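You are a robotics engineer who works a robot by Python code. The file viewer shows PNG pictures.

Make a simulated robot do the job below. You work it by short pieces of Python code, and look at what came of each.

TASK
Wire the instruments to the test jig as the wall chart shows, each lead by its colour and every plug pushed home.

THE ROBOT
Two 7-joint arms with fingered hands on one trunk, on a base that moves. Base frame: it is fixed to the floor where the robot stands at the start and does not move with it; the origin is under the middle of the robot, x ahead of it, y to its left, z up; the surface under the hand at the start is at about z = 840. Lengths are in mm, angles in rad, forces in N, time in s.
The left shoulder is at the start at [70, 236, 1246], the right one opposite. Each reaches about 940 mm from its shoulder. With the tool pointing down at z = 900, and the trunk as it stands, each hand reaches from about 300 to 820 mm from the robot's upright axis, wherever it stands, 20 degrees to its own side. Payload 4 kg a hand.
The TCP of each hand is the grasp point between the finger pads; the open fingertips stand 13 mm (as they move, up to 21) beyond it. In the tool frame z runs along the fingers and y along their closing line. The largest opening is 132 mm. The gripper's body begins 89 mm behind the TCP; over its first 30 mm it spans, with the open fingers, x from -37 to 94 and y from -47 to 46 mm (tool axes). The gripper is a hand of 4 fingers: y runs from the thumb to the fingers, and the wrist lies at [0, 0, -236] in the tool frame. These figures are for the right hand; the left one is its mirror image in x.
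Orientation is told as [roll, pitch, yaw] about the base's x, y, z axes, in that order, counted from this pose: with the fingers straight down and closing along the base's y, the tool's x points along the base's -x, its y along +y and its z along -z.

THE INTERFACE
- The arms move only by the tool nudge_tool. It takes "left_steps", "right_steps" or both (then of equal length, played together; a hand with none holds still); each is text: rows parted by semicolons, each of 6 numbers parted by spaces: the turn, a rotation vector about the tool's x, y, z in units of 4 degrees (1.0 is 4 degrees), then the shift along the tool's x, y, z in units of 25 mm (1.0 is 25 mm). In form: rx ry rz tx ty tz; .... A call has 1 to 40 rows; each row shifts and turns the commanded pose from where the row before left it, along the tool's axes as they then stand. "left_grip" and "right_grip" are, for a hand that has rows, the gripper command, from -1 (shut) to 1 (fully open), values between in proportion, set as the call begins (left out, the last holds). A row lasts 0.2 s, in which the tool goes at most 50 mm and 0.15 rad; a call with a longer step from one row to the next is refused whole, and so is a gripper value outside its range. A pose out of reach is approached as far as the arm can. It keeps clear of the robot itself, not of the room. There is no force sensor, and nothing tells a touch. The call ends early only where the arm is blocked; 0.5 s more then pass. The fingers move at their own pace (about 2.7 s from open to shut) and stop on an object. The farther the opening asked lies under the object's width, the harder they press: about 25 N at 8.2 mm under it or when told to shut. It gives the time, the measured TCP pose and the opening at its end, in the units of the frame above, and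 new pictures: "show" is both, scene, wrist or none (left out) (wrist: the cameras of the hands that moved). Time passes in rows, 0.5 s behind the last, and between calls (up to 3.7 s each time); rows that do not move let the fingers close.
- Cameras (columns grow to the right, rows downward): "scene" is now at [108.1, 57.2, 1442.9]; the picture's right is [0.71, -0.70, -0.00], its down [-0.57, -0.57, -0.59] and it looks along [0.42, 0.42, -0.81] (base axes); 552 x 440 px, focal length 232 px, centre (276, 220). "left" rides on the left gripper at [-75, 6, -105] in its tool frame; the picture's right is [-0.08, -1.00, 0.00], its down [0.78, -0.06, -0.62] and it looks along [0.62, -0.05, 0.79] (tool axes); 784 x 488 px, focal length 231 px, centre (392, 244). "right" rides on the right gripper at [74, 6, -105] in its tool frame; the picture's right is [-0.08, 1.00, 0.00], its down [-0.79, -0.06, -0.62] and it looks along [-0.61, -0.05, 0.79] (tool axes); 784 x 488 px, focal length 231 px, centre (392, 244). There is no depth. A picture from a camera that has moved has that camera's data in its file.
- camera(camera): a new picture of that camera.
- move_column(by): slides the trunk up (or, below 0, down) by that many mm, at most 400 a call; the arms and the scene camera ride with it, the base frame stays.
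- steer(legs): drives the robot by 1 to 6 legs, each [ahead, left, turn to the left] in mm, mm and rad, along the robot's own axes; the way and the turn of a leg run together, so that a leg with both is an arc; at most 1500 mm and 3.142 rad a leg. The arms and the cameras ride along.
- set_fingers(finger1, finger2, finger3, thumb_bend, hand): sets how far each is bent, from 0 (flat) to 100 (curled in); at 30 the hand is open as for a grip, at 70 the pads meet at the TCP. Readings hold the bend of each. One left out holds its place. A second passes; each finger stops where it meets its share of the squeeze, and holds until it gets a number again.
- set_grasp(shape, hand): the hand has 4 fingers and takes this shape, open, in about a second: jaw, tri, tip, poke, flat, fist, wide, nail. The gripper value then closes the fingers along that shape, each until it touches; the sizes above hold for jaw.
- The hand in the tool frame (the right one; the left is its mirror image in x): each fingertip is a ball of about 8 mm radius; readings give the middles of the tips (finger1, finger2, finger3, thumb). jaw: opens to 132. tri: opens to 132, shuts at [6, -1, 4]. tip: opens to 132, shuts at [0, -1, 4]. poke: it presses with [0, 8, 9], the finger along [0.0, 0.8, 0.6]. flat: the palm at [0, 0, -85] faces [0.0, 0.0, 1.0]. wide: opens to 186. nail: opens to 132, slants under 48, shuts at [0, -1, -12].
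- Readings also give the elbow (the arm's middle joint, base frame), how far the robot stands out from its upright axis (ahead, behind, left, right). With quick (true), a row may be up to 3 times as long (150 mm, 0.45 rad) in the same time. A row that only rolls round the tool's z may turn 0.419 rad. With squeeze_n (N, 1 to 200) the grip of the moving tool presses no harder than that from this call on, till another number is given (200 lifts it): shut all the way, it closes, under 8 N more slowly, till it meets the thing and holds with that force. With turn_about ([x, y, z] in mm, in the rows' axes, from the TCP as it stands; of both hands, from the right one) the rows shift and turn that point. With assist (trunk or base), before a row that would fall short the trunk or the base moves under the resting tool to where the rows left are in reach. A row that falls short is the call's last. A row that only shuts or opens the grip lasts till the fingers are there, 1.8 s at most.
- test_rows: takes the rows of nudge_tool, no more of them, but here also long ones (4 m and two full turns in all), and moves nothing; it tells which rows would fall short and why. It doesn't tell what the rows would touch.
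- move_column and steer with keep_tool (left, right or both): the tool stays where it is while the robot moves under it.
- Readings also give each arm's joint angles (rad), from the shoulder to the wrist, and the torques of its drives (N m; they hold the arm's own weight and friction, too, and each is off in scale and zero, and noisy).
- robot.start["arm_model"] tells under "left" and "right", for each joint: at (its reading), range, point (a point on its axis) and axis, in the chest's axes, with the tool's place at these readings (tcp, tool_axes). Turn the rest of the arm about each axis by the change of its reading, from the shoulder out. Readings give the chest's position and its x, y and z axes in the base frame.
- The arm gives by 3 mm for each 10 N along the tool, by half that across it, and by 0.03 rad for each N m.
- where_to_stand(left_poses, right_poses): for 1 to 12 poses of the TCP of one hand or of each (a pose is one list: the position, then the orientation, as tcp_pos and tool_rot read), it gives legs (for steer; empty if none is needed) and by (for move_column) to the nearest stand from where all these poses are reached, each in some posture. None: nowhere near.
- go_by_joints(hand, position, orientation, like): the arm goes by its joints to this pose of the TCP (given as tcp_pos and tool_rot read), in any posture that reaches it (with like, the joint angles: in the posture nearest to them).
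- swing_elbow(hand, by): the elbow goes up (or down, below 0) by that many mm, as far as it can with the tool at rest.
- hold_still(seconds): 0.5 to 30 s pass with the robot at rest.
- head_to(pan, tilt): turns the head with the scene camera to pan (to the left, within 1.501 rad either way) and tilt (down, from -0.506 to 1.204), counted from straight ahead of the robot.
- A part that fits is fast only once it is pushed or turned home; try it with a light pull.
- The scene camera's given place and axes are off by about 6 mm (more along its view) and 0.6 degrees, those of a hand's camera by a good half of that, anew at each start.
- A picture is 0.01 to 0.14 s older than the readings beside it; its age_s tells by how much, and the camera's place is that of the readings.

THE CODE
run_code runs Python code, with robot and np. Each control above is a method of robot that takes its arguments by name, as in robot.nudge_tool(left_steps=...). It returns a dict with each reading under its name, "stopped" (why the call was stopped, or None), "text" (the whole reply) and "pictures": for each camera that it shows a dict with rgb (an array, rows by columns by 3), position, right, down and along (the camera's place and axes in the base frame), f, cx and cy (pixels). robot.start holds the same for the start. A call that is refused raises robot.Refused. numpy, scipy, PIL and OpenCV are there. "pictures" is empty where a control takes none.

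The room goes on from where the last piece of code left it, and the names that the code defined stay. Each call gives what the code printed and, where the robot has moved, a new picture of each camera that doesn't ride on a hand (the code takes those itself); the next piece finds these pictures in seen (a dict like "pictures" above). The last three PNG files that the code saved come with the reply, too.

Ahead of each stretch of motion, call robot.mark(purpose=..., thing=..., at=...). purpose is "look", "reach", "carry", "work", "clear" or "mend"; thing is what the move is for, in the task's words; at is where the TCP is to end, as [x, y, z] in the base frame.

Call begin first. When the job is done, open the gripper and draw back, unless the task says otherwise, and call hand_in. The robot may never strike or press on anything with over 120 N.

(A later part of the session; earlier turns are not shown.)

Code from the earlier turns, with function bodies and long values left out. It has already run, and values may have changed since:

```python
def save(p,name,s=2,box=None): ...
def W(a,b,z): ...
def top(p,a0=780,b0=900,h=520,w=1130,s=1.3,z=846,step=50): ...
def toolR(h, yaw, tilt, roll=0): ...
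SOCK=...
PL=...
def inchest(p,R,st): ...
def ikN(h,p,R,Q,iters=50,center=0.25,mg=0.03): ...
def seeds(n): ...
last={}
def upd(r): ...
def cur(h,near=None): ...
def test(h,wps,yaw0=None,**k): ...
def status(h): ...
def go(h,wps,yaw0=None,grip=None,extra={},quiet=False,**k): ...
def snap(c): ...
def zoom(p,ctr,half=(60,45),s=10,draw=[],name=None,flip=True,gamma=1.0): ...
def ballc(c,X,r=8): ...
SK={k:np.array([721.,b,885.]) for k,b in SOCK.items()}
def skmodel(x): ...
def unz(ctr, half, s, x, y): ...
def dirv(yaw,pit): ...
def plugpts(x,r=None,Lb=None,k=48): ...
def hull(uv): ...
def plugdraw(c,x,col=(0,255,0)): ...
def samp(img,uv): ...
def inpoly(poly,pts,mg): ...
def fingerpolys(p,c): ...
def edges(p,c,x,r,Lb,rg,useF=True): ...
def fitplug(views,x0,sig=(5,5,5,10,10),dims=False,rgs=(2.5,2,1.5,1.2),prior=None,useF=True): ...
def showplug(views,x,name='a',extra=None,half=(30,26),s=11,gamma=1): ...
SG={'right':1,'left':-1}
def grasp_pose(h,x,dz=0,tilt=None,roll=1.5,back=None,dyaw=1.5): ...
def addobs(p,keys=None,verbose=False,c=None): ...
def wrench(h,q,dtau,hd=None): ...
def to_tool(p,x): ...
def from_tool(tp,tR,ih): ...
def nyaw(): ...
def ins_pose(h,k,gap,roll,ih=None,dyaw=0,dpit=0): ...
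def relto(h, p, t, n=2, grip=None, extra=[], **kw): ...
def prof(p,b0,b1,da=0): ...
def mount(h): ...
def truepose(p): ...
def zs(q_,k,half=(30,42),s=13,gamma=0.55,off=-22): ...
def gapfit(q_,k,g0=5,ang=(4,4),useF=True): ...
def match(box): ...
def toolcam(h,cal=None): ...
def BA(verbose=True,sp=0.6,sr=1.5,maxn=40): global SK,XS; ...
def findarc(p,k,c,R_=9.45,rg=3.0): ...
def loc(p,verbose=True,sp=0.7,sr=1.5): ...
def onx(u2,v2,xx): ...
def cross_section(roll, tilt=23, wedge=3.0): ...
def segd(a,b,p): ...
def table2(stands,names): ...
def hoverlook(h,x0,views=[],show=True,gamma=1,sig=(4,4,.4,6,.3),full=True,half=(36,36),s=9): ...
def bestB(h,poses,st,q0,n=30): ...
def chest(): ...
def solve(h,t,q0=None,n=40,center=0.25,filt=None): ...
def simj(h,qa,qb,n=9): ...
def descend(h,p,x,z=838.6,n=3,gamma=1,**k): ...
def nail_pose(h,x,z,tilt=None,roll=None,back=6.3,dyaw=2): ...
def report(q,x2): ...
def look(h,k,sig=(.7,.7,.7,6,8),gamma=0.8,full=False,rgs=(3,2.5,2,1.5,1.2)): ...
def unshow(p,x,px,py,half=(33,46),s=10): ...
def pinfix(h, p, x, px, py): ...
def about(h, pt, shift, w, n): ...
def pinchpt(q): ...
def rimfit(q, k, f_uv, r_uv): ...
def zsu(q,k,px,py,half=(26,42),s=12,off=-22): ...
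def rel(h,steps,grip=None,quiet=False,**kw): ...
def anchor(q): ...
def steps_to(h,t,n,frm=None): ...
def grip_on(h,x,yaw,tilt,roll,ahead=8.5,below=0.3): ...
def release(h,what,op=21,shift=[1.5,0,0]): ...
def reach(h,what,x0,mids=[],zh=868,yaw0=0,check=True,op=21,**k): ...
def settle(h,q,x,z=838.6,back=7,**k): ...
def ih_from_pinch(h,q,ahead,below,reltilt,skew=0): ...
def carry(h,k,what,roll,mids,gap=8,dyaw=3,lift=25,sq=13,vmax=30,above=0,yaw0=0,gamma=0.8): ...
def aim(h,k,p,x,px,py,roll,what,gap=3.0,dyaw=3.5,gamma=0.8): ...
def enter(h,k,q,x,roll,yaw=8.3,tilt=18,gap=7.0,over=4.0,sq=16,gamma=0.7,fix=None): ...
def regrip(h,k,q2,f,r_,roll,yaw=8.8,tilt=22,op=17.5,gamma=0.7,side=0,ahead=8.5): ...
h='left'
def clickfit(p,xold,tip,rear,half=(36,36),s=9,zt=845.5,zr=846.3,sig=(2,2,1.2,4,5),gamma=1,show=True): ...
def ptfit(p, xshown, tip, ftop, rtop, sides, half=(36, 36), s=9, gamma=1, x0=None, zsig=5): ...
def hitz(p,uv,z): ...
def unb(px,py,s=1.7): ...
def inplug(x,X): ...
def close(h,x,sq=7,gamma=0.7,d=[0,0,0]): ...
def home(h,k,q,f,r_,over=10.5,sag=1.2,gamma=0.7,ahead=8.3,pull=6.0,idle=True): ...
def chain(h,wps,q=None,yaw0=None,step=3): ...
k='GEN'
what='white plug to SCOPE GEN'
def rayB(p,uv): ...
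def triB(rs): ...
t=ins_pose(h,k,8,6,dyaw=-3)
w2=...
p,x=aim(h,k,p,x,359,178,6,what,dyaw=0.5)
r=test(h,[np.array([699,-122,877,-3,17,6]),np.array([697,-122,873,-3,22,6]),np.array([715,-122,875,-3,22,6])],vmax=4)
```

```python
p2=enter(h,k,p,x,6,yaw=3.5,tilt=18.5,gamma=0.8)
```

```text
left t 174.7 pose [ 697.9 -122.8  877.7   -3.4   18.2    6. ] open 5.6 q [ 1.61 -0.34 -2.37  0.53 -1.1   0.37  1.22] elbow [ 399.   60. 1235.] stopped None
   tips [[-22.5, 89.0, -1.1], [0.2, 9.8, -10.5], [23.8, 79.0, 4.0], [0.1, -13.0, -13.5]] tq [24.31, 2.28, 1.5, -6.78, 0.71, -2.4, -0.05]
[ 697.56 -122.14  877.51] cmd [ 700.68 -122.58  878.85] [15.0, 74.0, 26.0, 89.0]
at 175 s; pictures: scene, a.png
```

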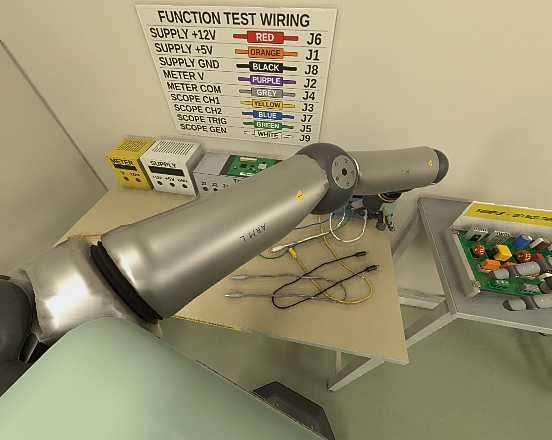

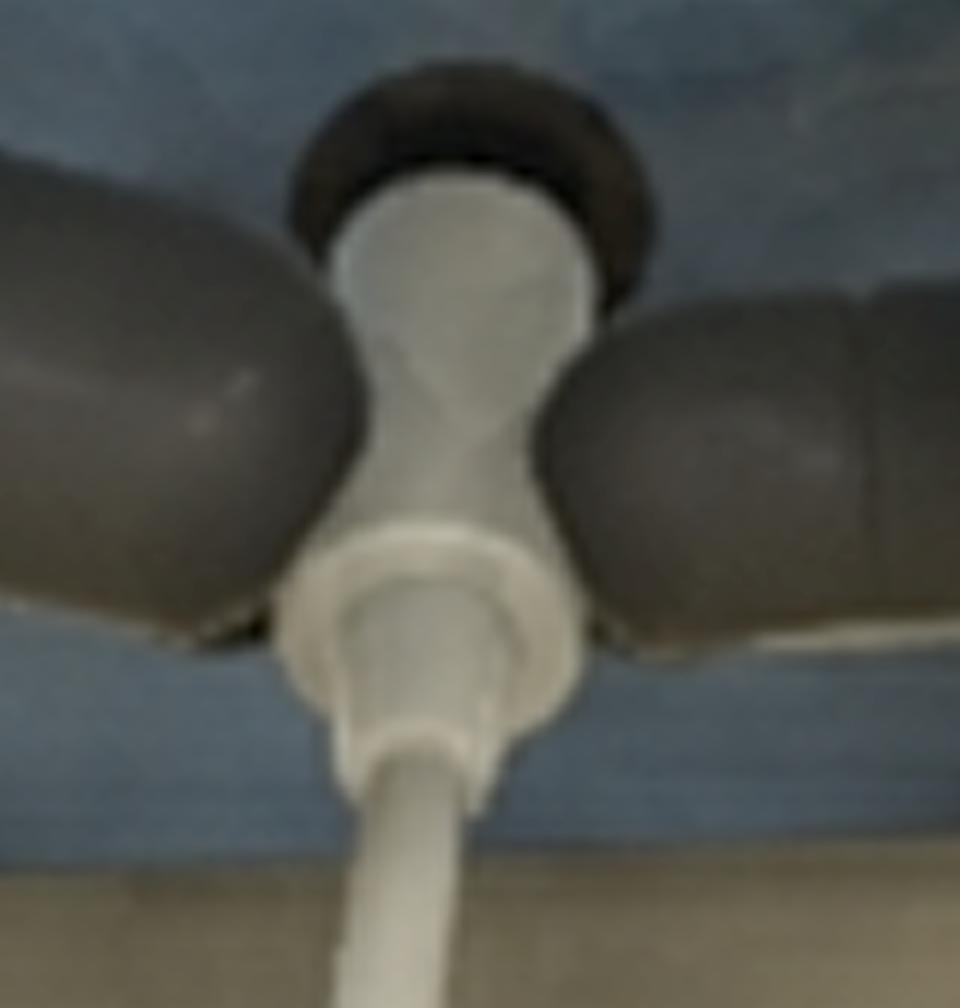

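```python
p4=regrip(h,k,p2,(462,172),(432,535),6,yaw=3.5,tilt=24,gamma=0.8)
```

```text
gap 4.2 yaw -2.6 pitch 4.3 res [-0.15 -0.01  0.01  0.  ]
true [ 697.56 -122.14  877.51] plug [ 701.05 -121.34  883.48   -2.62    4.34] ahead of pinch 6.6 side -0.6 below 6.1 skew -1.2 rel tilt 14.0
left t 177.2 pose [ 695.3 -118.2  872.8   -3.3   24.     6. ] open 18.1 q [ 1.63 -0.23 -2.18  0.76 -1.12  0.05  1.26] elbow [ 422.   89. 1246.] stopped None
   tips [[-23.3, 96.0, -6.9], [0.3, 16.9, -11.3], [23.2, 102.2, -11.5], [0.2, -17.0, -12.6]] tq [19.38, 0.76, 3.1, -3.33, -0.31, -0.18, -0.01]
true [ 695.57 -118.94  873.16] miss [ 1.92 -2.69 -0.72]
at 177 s; pictures: scene, a.png
```

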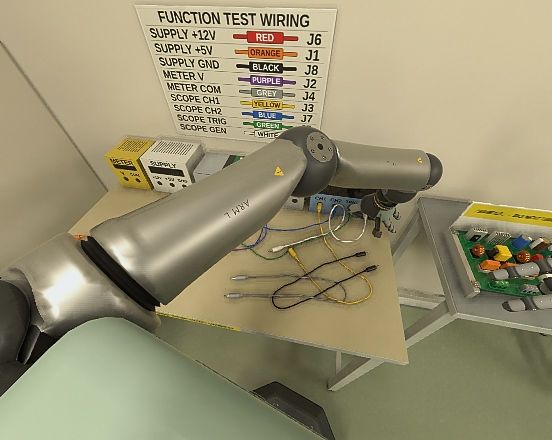

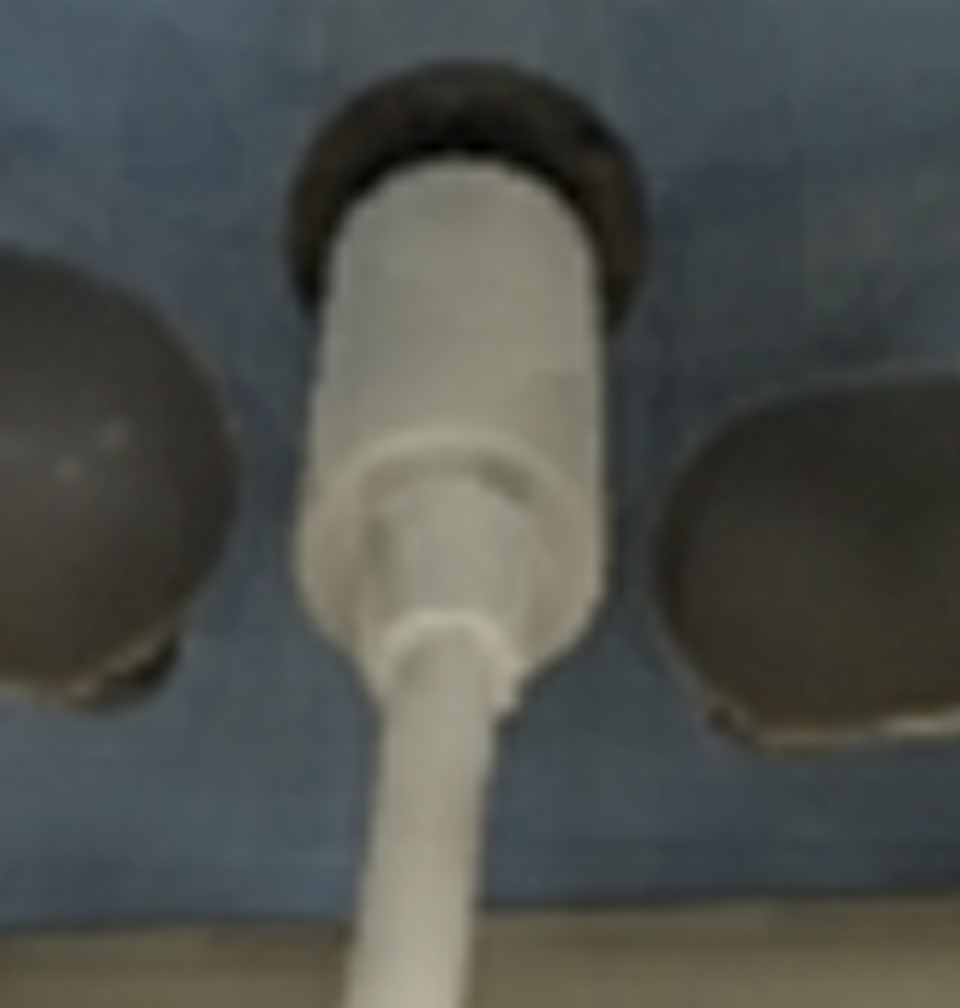

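```python
p6,p8=home(h,k,p4,(465,160),(450,441),idle=False,gamma=0.8)
```

```text
gap 4.4 yaw -1.9 pitch 3.4 res [-0.04 -0.    0.    0.  ]
true [ 695.57 -118.94  873.16] plug [ 700.86 -121.54  883.77   -1.93    3.36] ahead of pinch 10.0 side 0.8 below 0.8 skew -1.7 rel tilt 20.7
fix [ 1.92 -2.82 -0.28]
home at [ 703.61 -121.99  874.4 ]
idle finger 3 clear -11.048028770692895 [18.0, 73.0, 22.0, 90.0]
left t 181.4 pose [ 707.1 -122.4  871.6   -4.    23.8    5.7] open 8.3 q [ 1.6  -0.26 -2.22  0.64 -1.1   0.1   1.2 ] elbow [ 414.   81. 1236.] stopped None
   tips [[-23.4, 87.7, -0.2], [0.3, 9.4, -12.5], [23.2, 77.1, 4.0], [-0.5, -13.1, -14.2]] tq [31.8, 4.43, 2.08, -10.17, 2.92, -5.81, -0.03]
[ 705.74 -122.12  871.91] [16.0, 74.0, 27.0, 92.0]
left t 182.3 pose [ 704.1 -122.8  870.5   -3.6   24.4    5.6] open 7.4 q [ 1.61 -0.24 -2.19  0.72 -1.1   0.05  1.24] elbow [ 425.   86. 1246.] stopped None
   tips [[-23.4, 87.7, -0.2], [0.3, 9.4, -12.5], [23.2, 77.1, 4.0], [-0.4, -12.8, -13.5]] tq [20.83, -1.01, 4.52, -2.18, 0.06, 0.53, -0.01]
[ 704.14 -121.81  871.35]
at 182 s; pictures: scene, a.png
```

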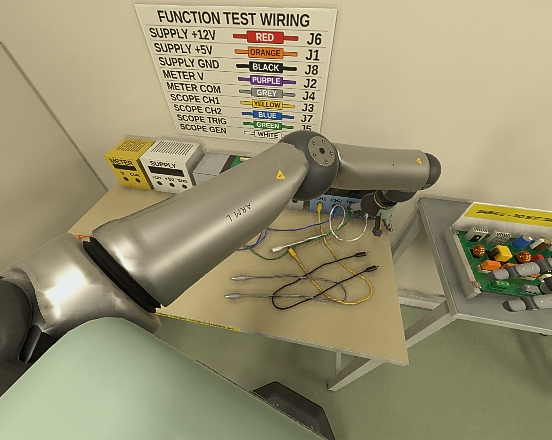

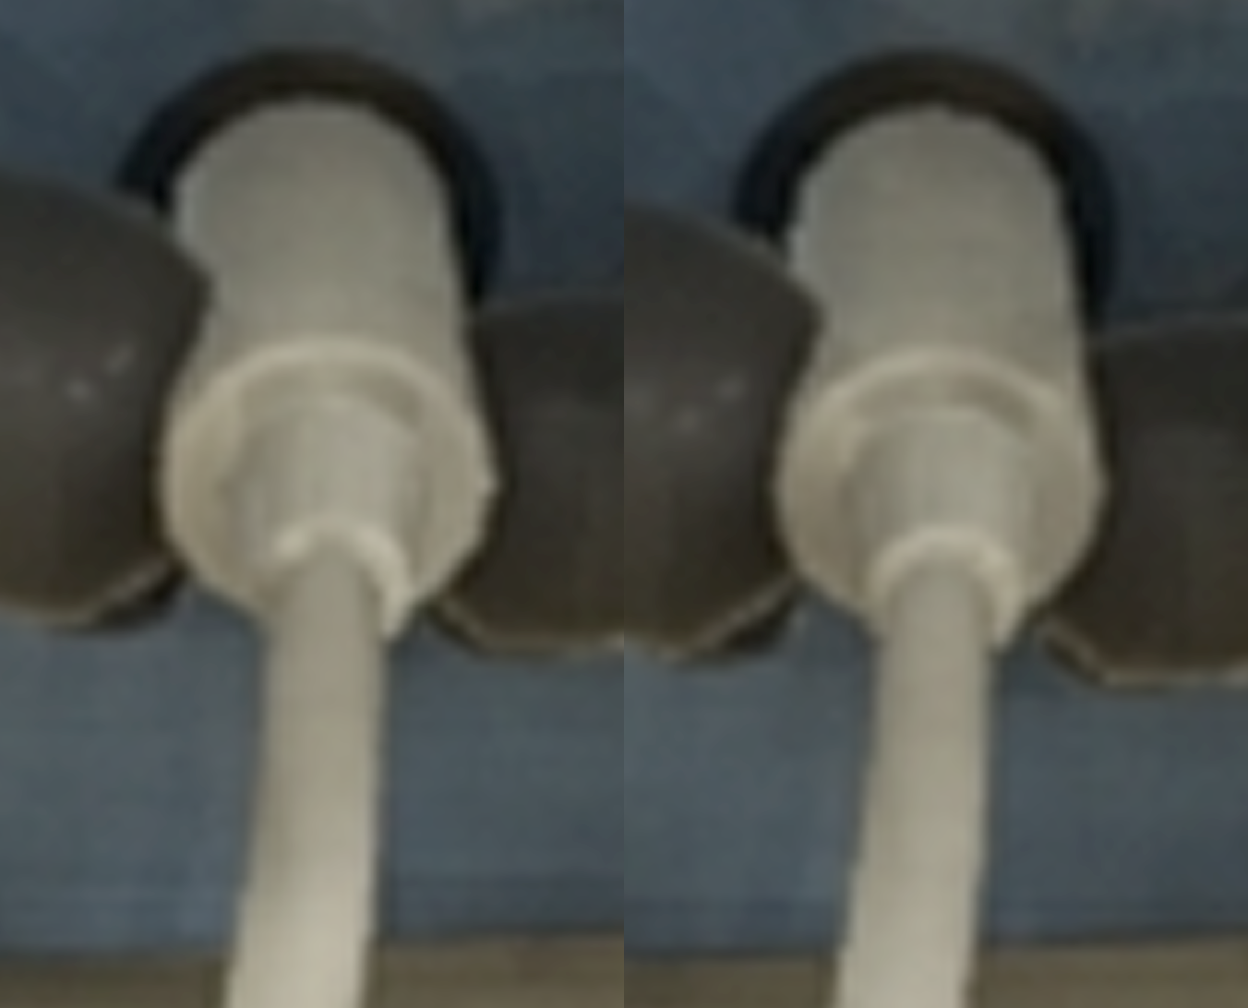

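```python
save(p8['rgb'][::-1,::-1],'b',1.7)
print(SOCK)
print({k_:v for k_,v in last.items() if k_ not in('text','pictures')})
print([ (j['range']) for j in robot.start['arm_model']['left']['joints']] if 'joints' in robot.start['arm_model']['left'] else robot.start['arm_model']['left'])
```

```text
{'V': 767, 'COM': 716, 'P12': 626, 'P5': 576, 'GND': 526, 'J1': 443, 'J2': 402, 'J3': 361, 'J4': 319, 'J5': 278, 'J6': 237, 'J7': 196, 'J8': 155, 'J9': 114, 'CH1': 28, 'CH2': -22, 'TRIG': -72, 'GEN': -122}
{'stopped': None, 'time_s': 182.3, 'left_tcp_pos': [705.7, 113.1, 870.5], 'left_tool_rot': [-0.107, 0.424, -2.917], 'left_opening': 7.4, 'left_shape': 'nail', 'left_bend': [16.0, 74.0, 27.0, 92.0], 'left_fingertips': [[-23.4, 87.7, -0.2], [0.3, 9.4, -12.5], [23.2, 77.1, 4.0], [-0.4, -12.8, -13.5]], 'left_joint angles': [1.614, -0.239, -2.19, 0.716, -1.105, 0.054, 1.239], 'left_joint torques': [20.83, -1.01, 4.52, -2.18, 0.06, 0.53, -0.01], 'left_elbow': [373.4, 219.6, 1245.8], 'right_tcp_pos': [465.0, -200.9, 1091.6], 'right_tool_rot': [-0.003, -0.174, 0.509], 'right_opening': 22.9, 'right_shape': 'nail', 'right_bend': [2.0, 69.0, 1.0, 52.0], 'right_fingertips': [[23.1, 102.2, -11.9], [0.2, 20.1, -11.3], [-22.9, 103.2, -12.4], [-0.1, -21.1, -13.3]], 'right_joint angles': [2.48, 1.028, -2.175, 2.147, -1.358, 0.37, 0.616], 'right_joint torques': [9.42, -7.6, 6.75, -3.11, 0.13, -0.08, 0.07], 'right_elbow': [217.5, -440.7, 1398.2], 'trunk travel left (down, up)': [-725.0, 215.0], 'robot x, y, heading': [-21.8, 65.3, 0.062], 'stands out': [780.0, 288.0, 303.0, 601.0], 'chest position': [-17.0, 62.7, 1245.5], 'chest axes': [[0.9976, 0.0685, -0.0044], [-0.0685, 0.9977, 0.0014], [0.0045, -0.0011, 1.0]], 'head pan, tilt': [0.452, 0.848], "right joints allow a turn about the tool's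 z of": [2.269, -3.665], "left joints allow a turn about the tool's z of": [4.538, -4.538]}
{'at': [0.20752, 2.53945, 0.0569, 2.13558, -1.16553, 0.93934, -2.44765], 'range': [[-1.15192, 2.96706], [-0.40143, 2.56563], [-2.56563, 2.56563], [0.03491, 2.51327], [-1.46608, 1.46608], [-2.00713, 2.00713], [-3.00197, 3.00197]], 'point': [[66.7, 160.1, 0.7], [66.7, 233.4, 0.9], [48.8, 292.3, 84.9], [37.4, 428.2, 288.7], [304.4, 346.5, 249.8], [345.2, 395.3, 203.8], [345.4, 395.4, 148.8]], 'axis': [[0.0, -1.0, -0.0017], [0.978, -0.0004, 0.2086], [0.1719, -0.5651, -0.8069], [0.1735, 0.8237, -0.5399], [-0.3738, -0.4521, -0.8099], [-0.7689, 0.6393, -0.002], [-0.0045, -0.0023, 1.0]], 'slides': [False, False, False, False, False, False, False], 'tcp': [346.2, 395.8, -32.6], 'tool_axes': [[-1.0, -0.0003, -0.0045], [-0.0003, 1.0, 0.0023], [0.0045, 0.0023, -1.0]]}
at 182 s; pictures: b.png
```

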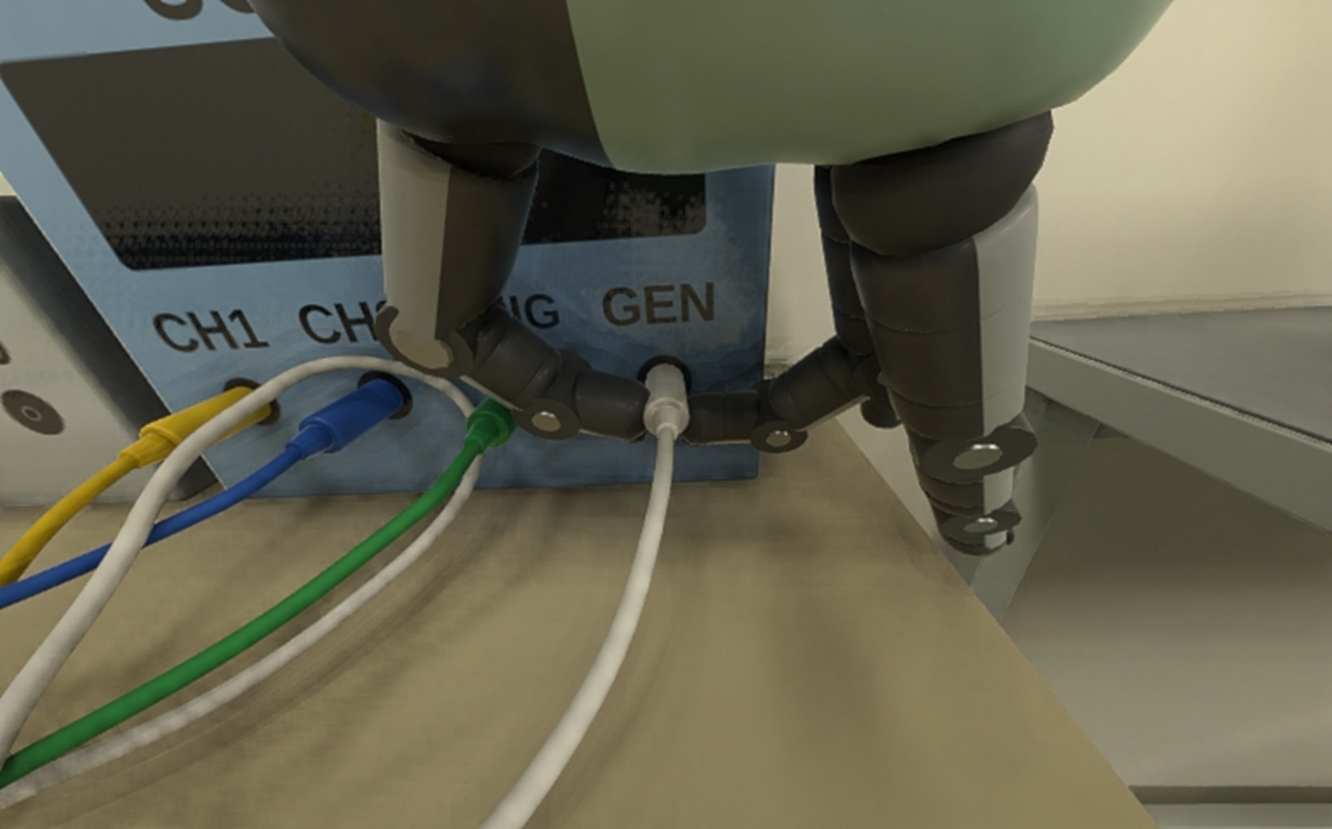

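```python
PL.update(red2=(492,412,102),red1=(465,550,108),purple2=(497,310,100),purple1=(420,414,142),green1=(698,318,-10),white1=(520,145,135),yellow2=(535,94,40),black1=(565,-113,-57),black2=(520,-140,-57),grey1=(420,228,102),grey2=(365,228,102),orange1=(460,797,107),orange2=(410,778,107))
def table3(stands,names,n=24):
    cols=[]
    for st in stands:
        for hh in ['left','right']:
            poses=[([PL[k][0],PL[k][1],840],toolR(hh,PL[k][2],16,SG[hh]*3)) if k in PL else ([SK[k][0]-8,SK[k][1],875],toolR(hh,SG[hh]*9,22,SG[hh]*(18 if k[0]=='J' else -6))) for k in names]
            pr=[inchest(p_,R_,st) for p_,R_ in poses]
            P_=np.repeat([x_[0] for x_ in pr],n,0);R_=np.repeat([x_[1] for x_ in pr],n,0)
            Q,err,mgn,pts=ikN(hh,P_,R_,seeds(len(P_)))
            ok=(err<2)&(pts[:,3,2]+st[3]>960)
            sc=np.where(ok&(Q[:,1]<1.57)&(Q[:,2]<0),mgn,-1).reshape(-1,n);sc2=np.where(ok,mgn,-1).reshape(-1,n);Q=Q.reshape(-1,n,7)
            col=[]
            for j in range(len(names)):
                if sc[j].max()>0: q=Q[j,sc[j].argmax()];col.append(f'{hh[0].upper()}{sc[j].max():.2f}/{q[6]:+.1f}/{q[1]:.1f}')
                elif sc2[j].max()>0: q=Q[j,sc2[j].argmax()];col.append(f'{hh[0]}({sc2[j].max():.2f}/{q[6]:+.1f})')
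                else: col.append('-')
            cols.append([c_.ljust(15)+('|' if hh=='right' else '') for c_ in col])
    print(stands)
    for i,k_ in enumerate(names): print(k_.ljust(8),''.join(c[i] for c in cols))
names=['black1','black2','white1','yellow2','grey1','grey2','purple2','purple1','red2','red1','green1','orange1','orange2','J9','J8','J6','J5','J4','J3','J2','J1','GND','P5','P12','COM','V']
table3([(0,70,-15,1246),(30,200,0,1246),(30,280,0,1246)],names)
table3([(30,200,-15,1246),(30,280,-15,1246),(30,200,-15,1160)],names)
```

```text
[(0, 70, -15, 1246), (30, 200, 0, 1246), (30, 280, 0, 1246)]
black1   L0.54/+0.5/0.2 R0.30/+2.1/0.0 |-              R0.28/+2.0/0.8 |-              R0.29/+1.8/1.0 |
black2   L0.52/+0.6/0.1 R0.31/+2.2/0.1 |-              R0.26/+2.0/0.9 |-              R0.27/+1.8/1.1 |
white1   L0.28/-2.5/0.4 -              |L0.03/-2.5/-0.4R0.45/-1.1/0.3 |-              R0.41/-1.2/0.5 |
yellow2  L0.29/+2.4/0.4 R0.33/+0.5/-0.1|L0.10/+2.3/-0.3R0.52/+0.5/0.6 |L0.03/-0.1/-0.4R0.51/+0.3/0.9 |
grey1    L0.24/-2.7/0.6 R0.03/-0.5/-0.4|L0.26/-2.6/-0.1R0.55/-0.2/0.3 |L0.07/-2.6/-0.3R0.48/-0.3/0.6 |
grey2    L0.17/-2.5/0.5 R0.07/-0.3/-0.3|L0.24/-2.5/-0.2R0.43/-0.1/0.3 |L0.06/-2.5/-0.3R0.31/-0.2/0.6 |
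purple2  -              -              |L0.10/-2.9/0.0 R0.46/-0.3/0.1 |L0.15/-2.9/-0.2R0.55/-0.3/0.3 |
purple1  L0.05/-2.8/1.3 -              |L0.28/-2.4/0.5 R0.04/-0.9/-0.4|L0.33/-2.2/0.2 R0.28/-0.8/-0.1|
red2     L0.08/+2.8/1.2 -              |L0.03/-3.0/0.2 R0.16/-0.3/-0.2|L0.10/-2.9/0.1 R0.40/-0.3/-0.0|
red1     L0.04/+2.5/1.5 -              |L0.03/+3.0/0.9 -              |L0.03/-3.0/0.4 -              |
green1   L0.50/+0.5/1.0 -              |L0.50/+0.8/0.4 R0.08/+0.1/-0.3|L0.48/+0.9/0.2 R0.31/+1.2/-0.1|
orange1  l(0.69/+2.0)   -              |L0.15/+2.1/1.3 -              |L0.13/+2.4/1.2 -              |
orange2  l(0.69/+2.0)   -              |L0.11/+2.2/1.4 -              |L0.08/+2.5/1.3 -              |
J9       L0.68/+0.9/0.8 -              |L0.51/+0.8/0.1 R0.68/+0.8/0.5 |L0.26/+0.7/-0.1R0.68/+0.7/0.7 |
J8       L0.64/+0.8/0.9 -              |L0.61/+0.9/0.2 R0.68/+0.9/0.4 |L0.40/+0.7/-0.0R0.69/+0.8/0.6 |
J6       L0.67/+0.6/1.0 -              |L0.68/+0.9/0.4 R0.62/+0.9/0.2 |L0.62/+0.9/0.2 R0.67/+0.9/0.4 |
J5       L0.66/+0.6/1.1 -              |L0.69/+0.8/0.5 R0.52/+0.8/0.1 |L0.68/+0.9/0.3 R0.66/+0.9/0.3 |
J4       L0.66/+0.5/1.2 -              |L0.64/+0.7/0.6 R0.40/+0.7/-0.0|L0.68/+0.9/0.4 R0.61/+0.9/0.2 |
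J3       L0.65/+0.4/1.2 -              |L0.69/+0.7/0.6 R0.26/+0.6/-0.1|L0.69/+0.8/0.5 R0.51/+0.8/0.1 |
J2       L0.64/+0.3/1.2 -              |L0.67/+0.6/0.7 R0.08/+0.1/-0.3|L0.69/+0.7/0.6 R0.39/+0.7/-0.0|
J1       L0.63/+0.2/1.3 -              |L0.67/+0.5/0.8 -              |L0.69/+0.7/0.7 R0.25/+0.7/-0.2|
GND      L0.53/+0.1/1.3 -              |L0.50/+0.5/0.8 -              |L0.47/+0.6/0.6 -              |
P5       L0.55/+0.0/1.3 -              |L0.50/+0.3/0.8 -              |L0.48/+0.5/0.7 -              |
P12      L0.57/-0.1/1.3 -              |L0.53/+0.2/0.9 -              |L0.50/+0.4/0.8 -              |
COM      L0.41/-0.2/1.1 -              |L0.56/-0.0/0.9 -              |L0.54/+0.2/0.9 -              |
V        -              -              |L0.57/-0.1/0.9 -              |L0.54/+0.1/0.9 -              |
[(30, 200, -15, 1246), (30, 280, -15, 1246), (30, 200, -15, 1160)]
black1   L0.23/+0.2/-0.2R0.34/+1.9/0.4 |-              R0.35/+1.7/0.5 |L0.23/+0.6/-0.2R0.31/+2.0/0.4 |
black2   L0.16/+0.5/-0.2R0.33/+2.0/0.5 |-              R0.34/+1.7/0.7 |L0.16/+0.7/-0.2R0.30/+2.0/0.5 |
white1   L0.31/-2.3/0.0 R0.30/-1.3/-0.1|L0.19/-2.4/-0.2R0.41/-1.3/0.1 |L0.30/-2.3/0.0 R0.32/-1.2/-0.1|
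yellow2  L0.26/+2.6/-0.0R0.55/+0.4/0.3 |L0.18/+2.5/-0.2R0.54/+0.3/0.5 |L0.28/+2.6/-0.0R0.54/+0.6/0.3 |
grey1    L0.32/-2.5/0.2 R0.40/-0.3/-0.0|L0.34/-2.4/-0.0R0.54/-0.4/0.2 |L0.35/-2.4/0.2 R0.41/-0.2/0.0 |
grey2    L0.34/-2.3/0.1 R0.43/-0.2/0.0 |L0.31/-2.3/-0.1R0.51/-0.3/0.2 |L0.22/-2.2/0.1 R0.44/-0.1/0.0 |
purple2  L0.19/-2.8/0.4 R0.10/-0.5/-0.3|L0.26/-2.7/0.2 R0.32/-0.5/-0.1|L0.21/-2.8/0.4 R0.12/-0.3/-0.3|
purple1  L0.19/-2.3/0.9 -              |L0.27/-2.1/0.6 -              |L0.14/-2.2/0.9 -              |
red2     L0.03/-3.0/0.7 -              |L0.20/-2.8/0.5 R0.03/-0.5/-0.4|L0.05/-2.9/0.8 -              |
red1     l(0.11/-2.7)   -              |L0.03/-3.0/0.9 -              |-              -              |
green1   L0.47/+0.9/0.8 -              |L0.47/+1.0/0.6 -              |L0.38/+0.9/0.8 -              |
orange1  l(0.39/+2.2)   -              |l(0.49/+2.5)   -              |l(0.47/+2.3)   -              |
orange2  l(0.57/+2.4)   -              |l(0.40/+2.5)   -              |l(0.44/+2.3)   -              |
J9       L0.65/+1.1/0.5 R0.47/+0.5/0.1 |L0.60/+1.1/0.3 R0.61/+0.5/0.2 |L0.56/+1.2/0.5 R0.50/+0.7/0.1 |
J8       L0.62/+1.0/0.6 R0.38/+0.5/-0.0|L0.64/+1.1/0.4 R0.54/+0.5/0.1 |L0.56/+1.2/0.6 R0.41/+0.7/0.0 |
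J6       L0.66/+0.9/0.8 R0.15/+0.7/-0.3|L0.65/+1.0/0.6 R0.37/+0.5/-0.0|L0.55/+1.0/0.8 R0.19/+0.8/-0.2|
J5       L0.64/+0.8/0.9 -              |L0.66/+1.0/0.7 R0.26/+0.5/-0.1|L0.54/+0.9/0.9 R0.05/+0.9/-0.3|
J4       L0.67/+0.8/1.0 -              |L0.67/+0.9/0.8 R0.14/+0.7/-0.3|L0.52/+0.9/1.0 -              |
J3       L0.67/+0.7/1.1 -              |L0.62/+0.8/0.9 -              |L0.52/+0.8/1.1 -              |
J2       L0.68/+0.6/1.2 -              |L0.67/+0.8/1.0 -              |L0.50/+0.7/1.2 -              |
J1       L0.66/+0.5/1.2 -              |L0.64/+0.7/1.1 -              |L0.48/+0.6/1.3 -              |
GND      L0.45/+0.5/1.2 -              |L0.42/+0.7/1.0 -              |L0.28/+0.5/1.2 -              |
P5       L0.48/+0.3/1.3 -              |L0.44/+0.5/1.1 -              |L0.29/+0.4/1.3 -              |
P12      L0.51/+0.2/1.3 -              |L0.47/+0.4/1.2 -              |L0.29/+0.2/1.4 -              |
COM      L0.54/-0.0/1.4 -              |L0.51/+0.2/1.4 -              |L0.31/-0.0/1.4 -              |
V        L0.56/-0.1/1.4 -              |L0.52/+0.0/1.4 -              |L0.32/-0.2/1.4 -              |
at 182 s; pictures: none, as the robot has not moved
```

```python
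release(h,'white plug in SCOPE GEN',op=18,shift=[3,0,0])
c0=cur(h)
wp=[c0+[-28,-5,45,0,0,0],np.array([600,-60,985,0,20,0]),np.array([585,280,960,25,18,-3])]
hov=nail_pose(h,[494,410,846.3,96,0],872)
r=test(h,wp+[hov+[0,-20,45,-10,0,0],hov,hov+[0,0,-33,0,0,0]])
robot.mark(purpose='reach',thing='red plug',at=W(495,403,840).tolist())
go(h,wp,grip=21)
p=loc(snap(h));save(p['rgb'][::-1,::-1],'b',1.9)
s=snap('scene');save(top(s),'c',1)
```

```text
23 rows
every row is in reach
left fingertips at the last pose, as now bent (base frame): [[427.0, 561.0, 839.0], [349.0, 549.0, 851.0], [398.0, 598.0, 847.0], [322.0, 536.0, 853.0]]
left t 187.2 pose [586.1 280.9 959.6  25.   18.1  -2.8] open 21.2 q [ 2.08  1.03 -2.17  2.09 -1.3  -0.18  1.71] elbow [ 380.  504. 1330.] stopped None
   tips [[-23.1, 102.1, -12.2], [0.2, 18.5, -11.0], [23.9, 102.6, -12.6], [-0.1, -19.8, -13.5]] tq [13.28, -3.89, 6.65, -1.16, 0.05, -0.42, 0.0]
loc [-0.52  0.45  1.1   1.4  -0.54  2.52] {'V': [0.9, 0.1], 'J1': [-0.1, -0.1], 'J2*': [-0.1, -0.1], 'J3': [0.1, -0.0], 'J4*': [0.1, 0.1], 'J6*': [0.0, -0.2], 'J7*': [0.0, 0.2], 'J8': [0.0, 0.1], 'J9*': [-0.3, -0.1]}
at 187 s; pictures: scene, b.png, c.png
```

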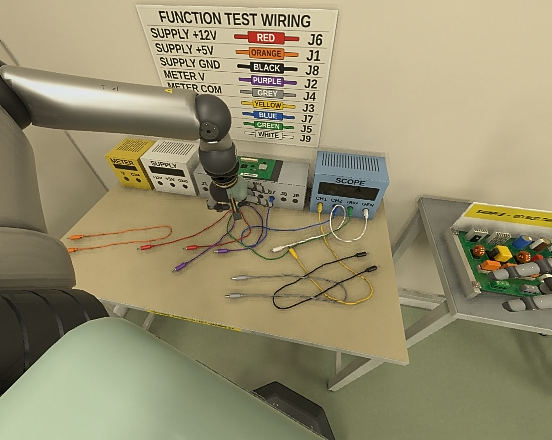

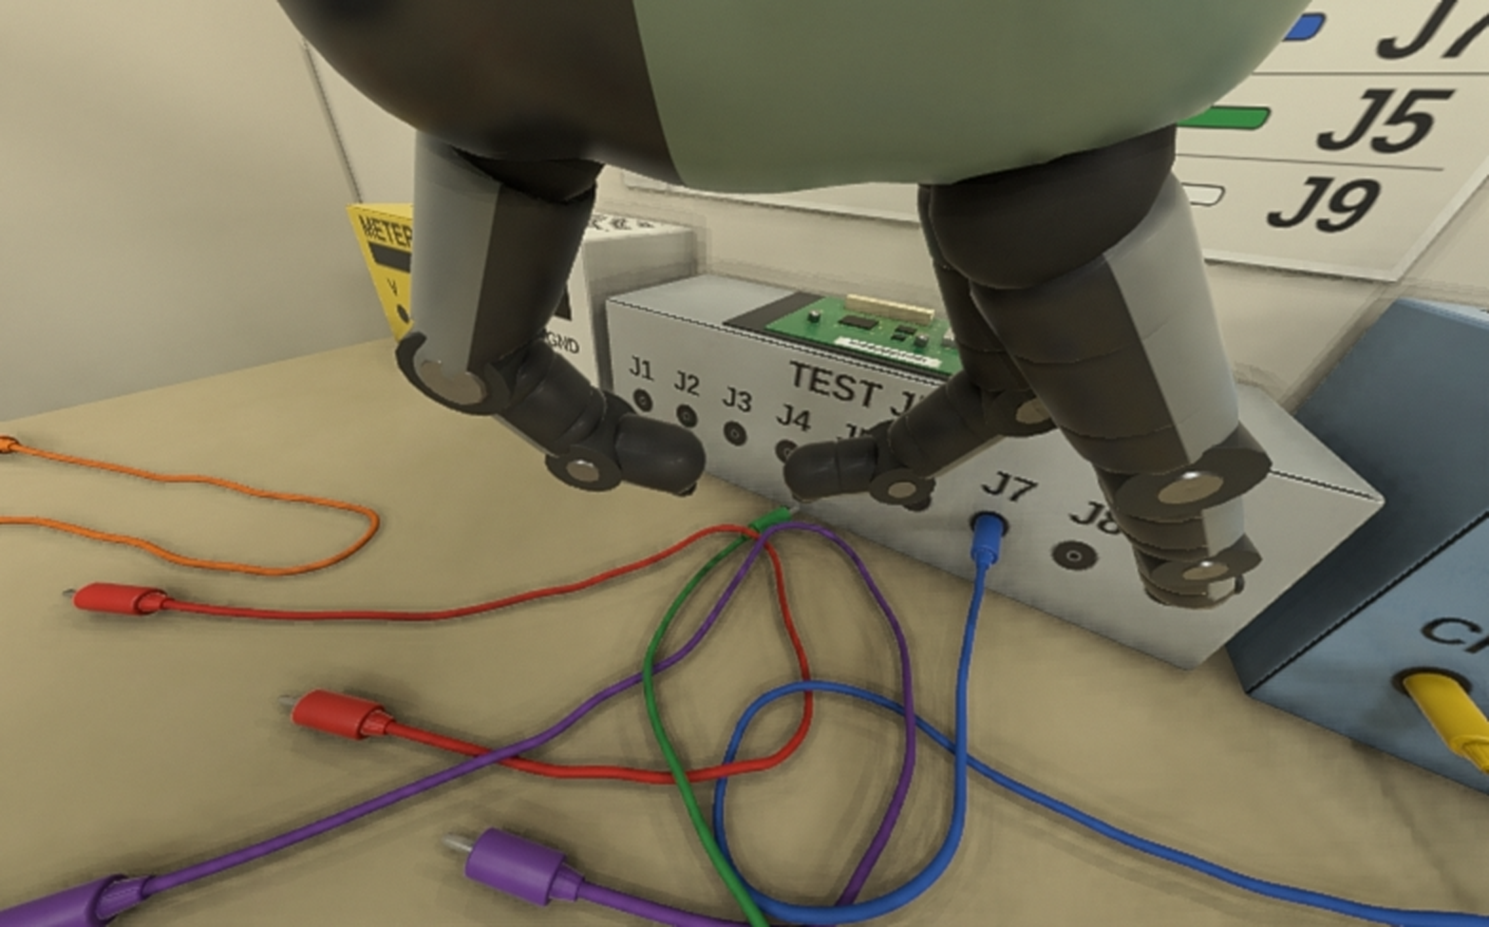

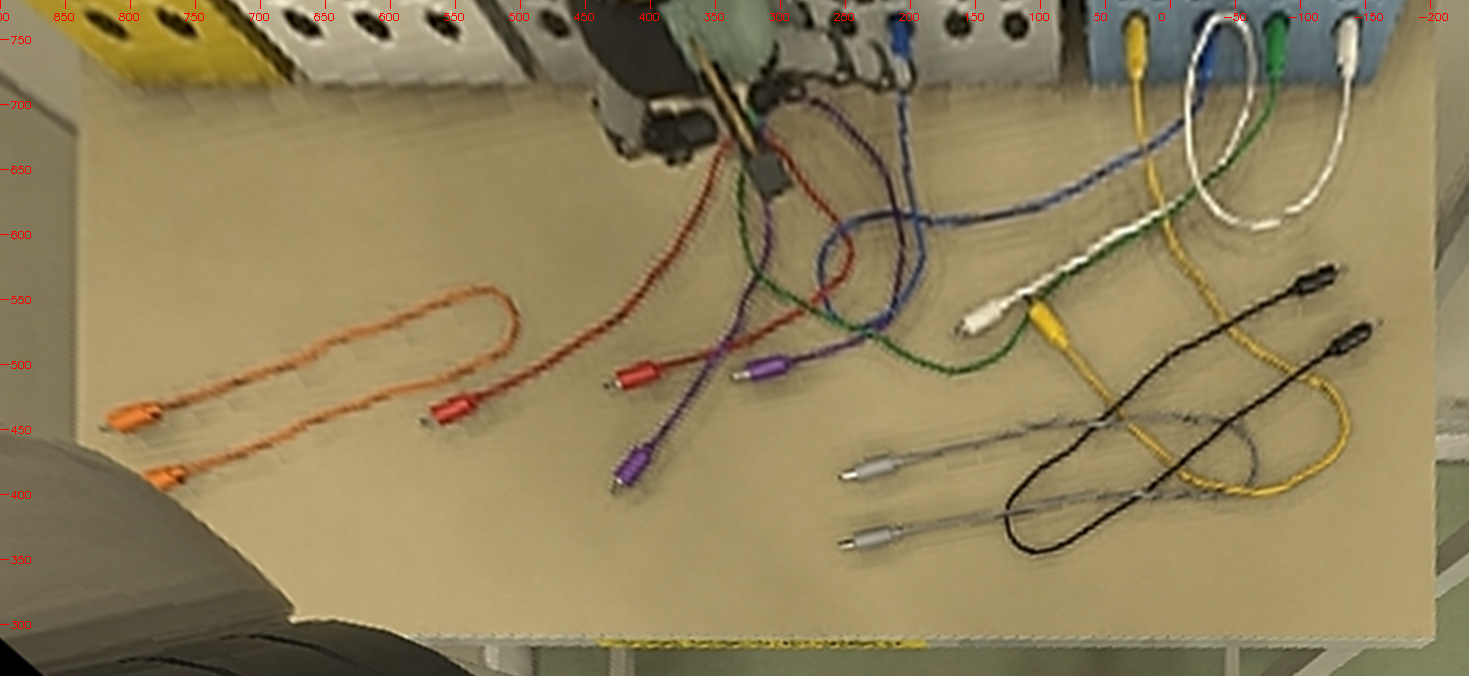

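```python
zoom(p,unb(770,545,1.9),(50,34),13,name='a',gamma=0.8)
zoom(p,unb(790,800,1.9),(110,70),6,name='b',gamma=0.8);None
```

```text
at 187 s; pictures: a.png, b.png
```

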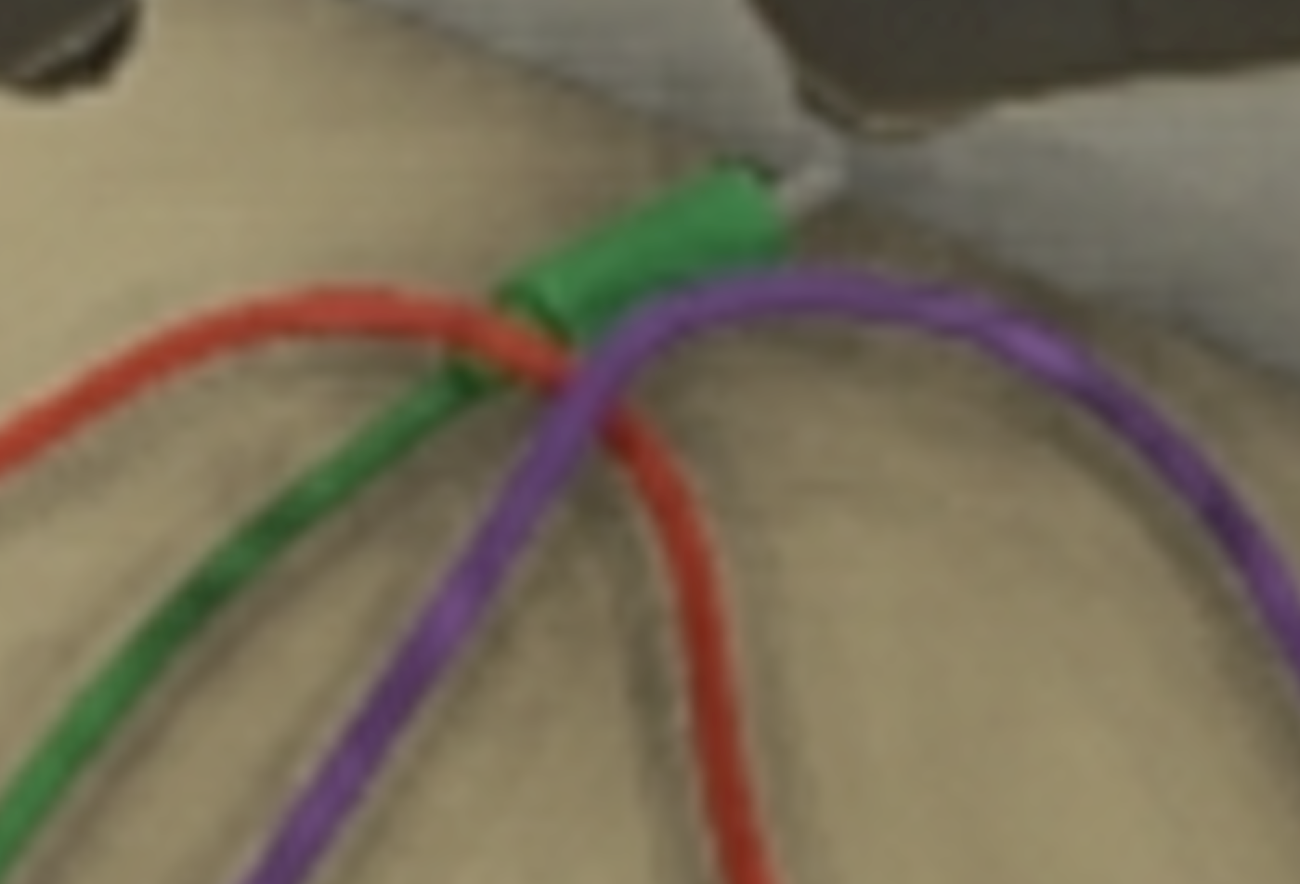

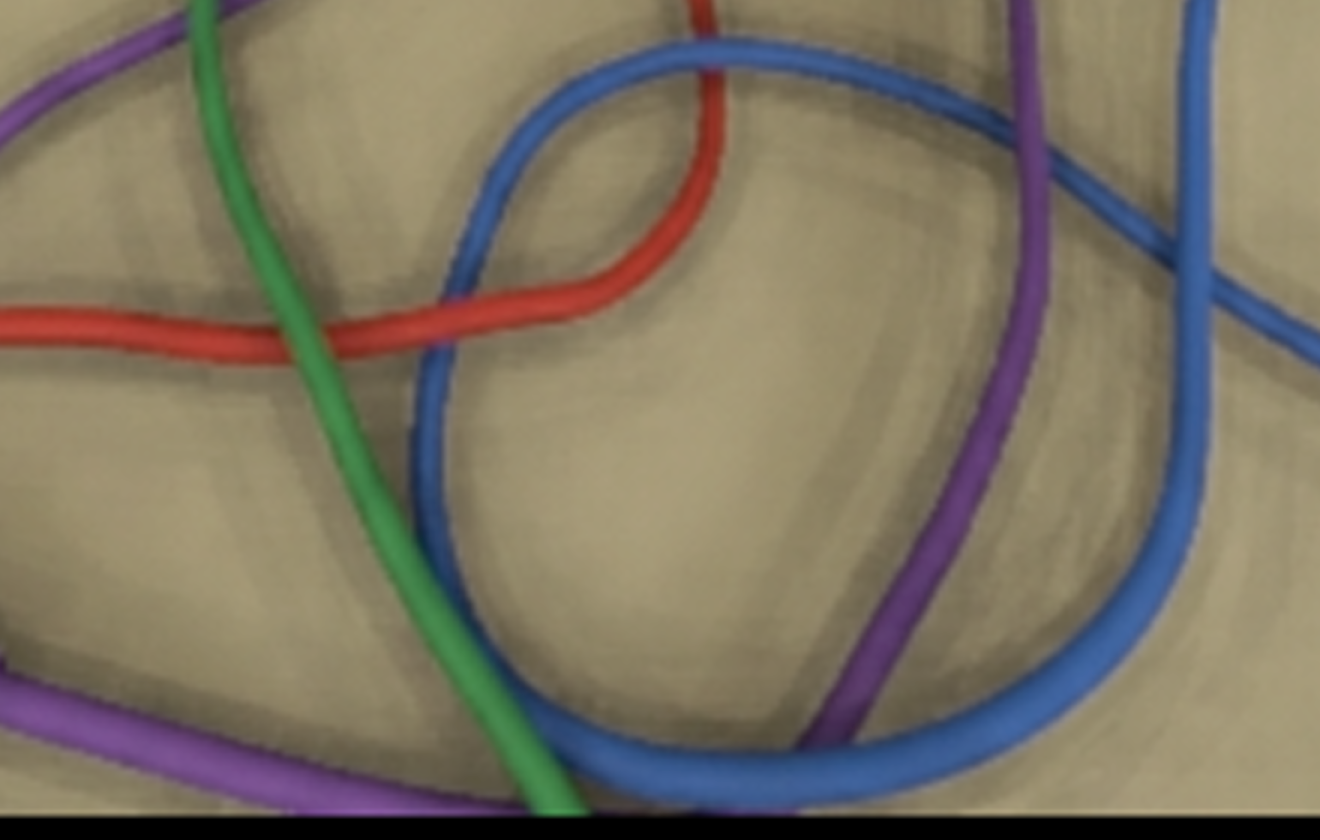

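```python
PL.update(red1s=(465,550,96),red2s=(492,412,90),orange1s=(460,797,98),orange2s=(410,778,98),white1=(537,145,122),purple1=(423,414,140))
names=['black1','black2','white1','yellow2','grey1','purple1','red2','red2s','red1','red1s','green1','orange1s','orange2s','J9','J8','J6','J3','J1','GND','P12','COM','V']
table3([(30,140,-5,1246),(30,170,-8,1246),(30,140,5,1246)],names)
table3([(30,110,0,1246),(30,170,5,1246),(30,130,0,1180)],names)
```

```text
[(30, 140, -5, 1246), (30, 170, -8, 1246), (30, 140, 5, 1246)]
black1   L0.16/+0.3/-0.2R0.30/+2.2/0.5 |L0.13/+0.0/-0.3R0.31/+2.1/0.5 |-              R0.26/+2.2/0.7 |
black2   L0.11/+0.4/-0.3R0.29/+2.2/0.6 |L0.09/+0.3/-0.3R0.30/+2.1/0.6 |-              R0.23/+2.3/0.9 |
white1   L0.26/-2.7/-0.1R0.46/-0.9/0.1 |L0.26/-2.6/-0.1R0.45/-1.0/0.1 |L0.03/-2.8/-0.4R0.49/-0.8/0.3 |
yellow2  L0.28/+2.4/-0.1R0.52/+0.6/0.4 |L0.26/+2.5/-0.1R0.53/+0.5/0.4 |L0.16/+2.3/-0.2R0.52/+0.7/0.6 |
grey1    L0.30/-2.6/0.1 R0.44/-0.2/0.0 |L0.32/-2.6/0.1 R0.46/-0.2/0.1 |L0.29/-2.7/-0.1R0.55/-0.1/0.2 |
purple1  L0.20/-2.5/0.8 -              |L0.21/-2.4/0.8 -              |L0.27/-2.6/0.5 -              |
red2     -              -              |-              -              |L0.03/+3.0/0.5 R0.08/-0.3/-0.3|
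red2s    L0.09/+2.9/0.7 -              |-              -              |L0.16/+2.8/0.5 R0.12/-0.1/-0.3|
red1     L0.09/+2.8/1.1 -              |L0.08/+2.9/1.1 -              |L0.16/+2.8/0.8 -              |
red1s    L0.11/+2.6/1.2 -              |L0.09/+2.7/1.2 -              |L0.18/+2.6/0.9 -              |
green1   L0.50/+0.7/0.7 -              |L0.48/+0.8/0.7 -              |L0.51/+0.6/0.4 R0.05/-0.0/-0.4|
orange1s L0.22/+1.8/1.5 -              |l(0.49/+2.0)   -              |L0.25/+1.8/1.2 -              |
orange2s l(0.61/+2.0)   -              |l(0.62/+2.1)   -              |L0.21/+1.9/1.4 -              |
J9       L0.67/+1.0/0.4 R0.63/+0.8/0.2 |L0.66/+1.0/0.4 R0.61/+0.8/0.2 |L0.53/+0.8/0.1 R0.65/+0.9/0.5 |
J8       L0.67/+0.9/0.5 R0.54/+0.7/0.1 |L0.66/+1.0/0.5 R0.53/+0.7/0.1 |L0.61/+0.8/0.2 R0.61/+0.9/0.4 |
J6       L0.69/+0.8/0.7 R0.31/+0.7/-0.1|L0.65/+0.8/0.7 R0.31/+0.7/-0.1|L0.69/+0.8/0.4 R0.60/+1.0/0.2 |
J3       L0.67/+0.6/0.9 -              |L0.67/+0.6/0.9 -              |L0.67/+0.5/0.6 R0.20/+0.6/-0.2|
J1       L0.61/+0.4/1.0 -              |L0.65/+0.5/1.1 -              |L0.67/+0.4/0.7 -              |
GND      L0.50/+0.3/1.0 -              |L0.48/+0.4/1.0 -              |L0.53/+0.3/0.7 -              |
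P12      L0.54/+0.1/1.1 -              |L0.53/+0.2/1.2 -              |L0.55/+0.1/0.8 -              |
COM      L0.56/-0.2/1.1 -              |L0.56/-0.1/1.2 -              |L0.58/-0.2/0.7 -              |
V        L0.59/-0.3/1.0 -              |L0.56/-0.2/1.1 -              |L0.24/+0.0/0.6 -              |
[(30, 110, 0, 1246), (30, 170, 5, 1246), (30, 130, 0, 1180)]
black1   L0.13/+0.2/-0.3R0.29/+2.3/0.5 |-              R0.26/+2.1/0.8 |L0.07/+0.4/-0.3R0.26/+2.3/0.6 |
black2   L0.09/+0.4/-0.3R0.27/+2.3/0.6 |-              R0.23/+2.2/1.0 |L0.03/+0.5/-0.4R0.24/+2.3/0.7 |
white1   L0.25/-2.7/-0.2R0.49/-0.8/0.1 |-              R0.48/-0.8/0.4 |L0.20/-2.7/-0.2R0.50/-0.7/0.2 |
yellow2  L0.28/+2.4/-0.1R0.53/+0.7/0.4 |L0.11/-0.1/-0.2R0.50/+0.6/0.7 |L0.28/+2.4/-0.1R0.50/+0.8/0.4 |
grey1    L0.29/-2.7/0.1 R0.46/-0.1/0.1 |L0.24/-2.7/-0.2R0.56/-0.1/0.3 |L0.34/-2.6/0.1 R0.53/-0.0/0.1 |
purple1  L0.22/-2.6/0.7 -              |L0.28/-2.5/0.4 R0.07/-0.8/-0.3|L0.20/-2.5/0.7 -              |
red2     L0.03/+3.0/0.7 -              |-              R0.19/-0.3/-0.2|-              -              |
red2s    L0.18/+2.8/0.7 -              |L0.09/+2.9/0.4 R0.22/-0.1/-0.2|L0.11/+2.9/0.6 -              |
red1     L0.13/+2.7/1.0 -              |L0.12/+2.9/0.8 -              |L0.07/+2.8/1.0 -              |
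red1s    L0.15/+2.5/1.1 -              |L0.18/+2.7/0.8 -              |L0.08/+2.6/1.0 -              |
green1   L0.51/+0.6/0.6 -              |L0.50/+0.7/0.3 R0.13/+0.3/-0.3|L0.45/+0.7/0.6 -              |
orange1s L0.25/+1.7/1.4 -              |L0.23/+1.9/1.2 -              |L0.07/+1.8/1.4 -              |
orange2s L0.22/+1.7/1.5 -              |L0.18/+2.0/1.4 -              |l(0.53/+2.0)   -              |
J9       L0.68/+0.9/0.3 R0.67/+0.9/0.3 |L0.45/+0.7/0.0 R0.67/+0.9/0.6 |L0.63/+1.0/0.3 R0.63/+1.0/0.4 |
J8       L0.67/+0.8/0.4 R0.60/+0.9/0.2 |L0.55/+0.8/0.2 R0.67/+0.9/0.5 |L0.63/+1.0/0.4 R0.64/+1.0/0.3 |
J6       L0.69/+0.7/0.6 R0.38/+0.7/-0.0|L0.68/+0.8/0.3 R0.66/+1.0/0.3 |L0.63/+0.9/0.6 R0.46/+0.9/0.1 |
J3       L0.68/+0.5/0.8 -              |L0.68/+0.6/0.6 R0.32/+0.8/-0.1|L0.60/+0.6/0.8 -              |
J1       L0.66/+0.4/0.9 -              |L0.68/+0.5/0.7 -              |L0.58/+0.5/0.9 -              |
GND      L0.53/+0.2/0.9 -              |L0.52/+0.4/0.6 -              |L0.42/+0.3/0.9 -              |
P12      L0.56/+0.0/0.9 -              |L0.55/+0.1/0.8 -              |L0.45/+0.1/0.9 -              |
COM      L0.59/-0.2/0.9 -              |L0.57/-0.1/0.7 -              |L0.47/-0.2/0.9 -              |
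V        L0.18/+0.0/0.7 -              |L0.49/-0.2/0.7 -              |L0.45/-0.3/0.8 -              |
at 187 s; pictures: none, as the robot has not moved
```

```python
robot.mark(purpose='reach',thing='black plug',at=W(562,-110,840).tolist())
r=upd(robot.steer(legs=[[21,68,0.255]]));print(r['text'][:300]);print(chest())
r=upd(robot.head_to(pan=0.22,tilt=0.85))
status('left');status('right')
s=snap('scene');save(top(s),'c',1)
pr=loc(snap('right'));save(pr['rgb'][::-1,::-1],'b',1.9)
```

```text
time_s: 189.0
left_tcp_pos: [352.9, 639.7, 959.4]
left_tool_rot: [0.053, 0.314, -2.1]
left_opening: 21.2
left_shape: nail
left_bend: [1.0, 70.0, 1.0, 52.0]
left_fingertips: [[-23.1, 102.1, -12.2], [0.2, 18.5, -11.0], [23.9, 102.6, -12.6], [-0.1, -19.8, -13.5]]
left_joint angles: [2.084, 1.028, -2.17
(array([  32.06,  134.28, 1246.8 ]), array([[ 1.  ,  0.01,  0.  ],
       [-0.01,  1.  ,  0.  ],
       [-0.  , -0.  ,  1.  ]]))
left t 190.2 pose [542.9 488.8 960.1  39.7  17.9  -2.9] open 21.2 q [ 2.08  1.03 -2.17  2.09 -1.3  -0.17  1.71] elbow [ 287.  650. 1329.] stopped None
   tips [[-23.1, 102.1, -12.2], [0.2, 18.5, -11.0], [23.9, 102.6, -12.6], [-0.1, -19.8, -13.5]] tq [13.57, -3.76, 6.63, -1.04, 0.06, -0.35, 0.0]
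right t 190.2 pose [ 494.8 -165.5 1091.5   24.8   10.    -0.2] open 22.9 q [ 2.48  1.03 -2.18  2.14 -1.36  0.37  0.61] elbow [ 233. -388. 1394.] stopped None
   tips [[23.1, 102.2, -11.9], [0.2, 20.1, -11.3], [-22.9, 103.2, -12.4], [-0.1, -21.1, -13.3]] tq [9.26, -7.98, 6.42, -3.13, 0.19, -0.09, 0.03]
loc [0. 0. 0. 0. 0. 0.] {}
at 190 s; pictures: scene, c.png, b.png
```

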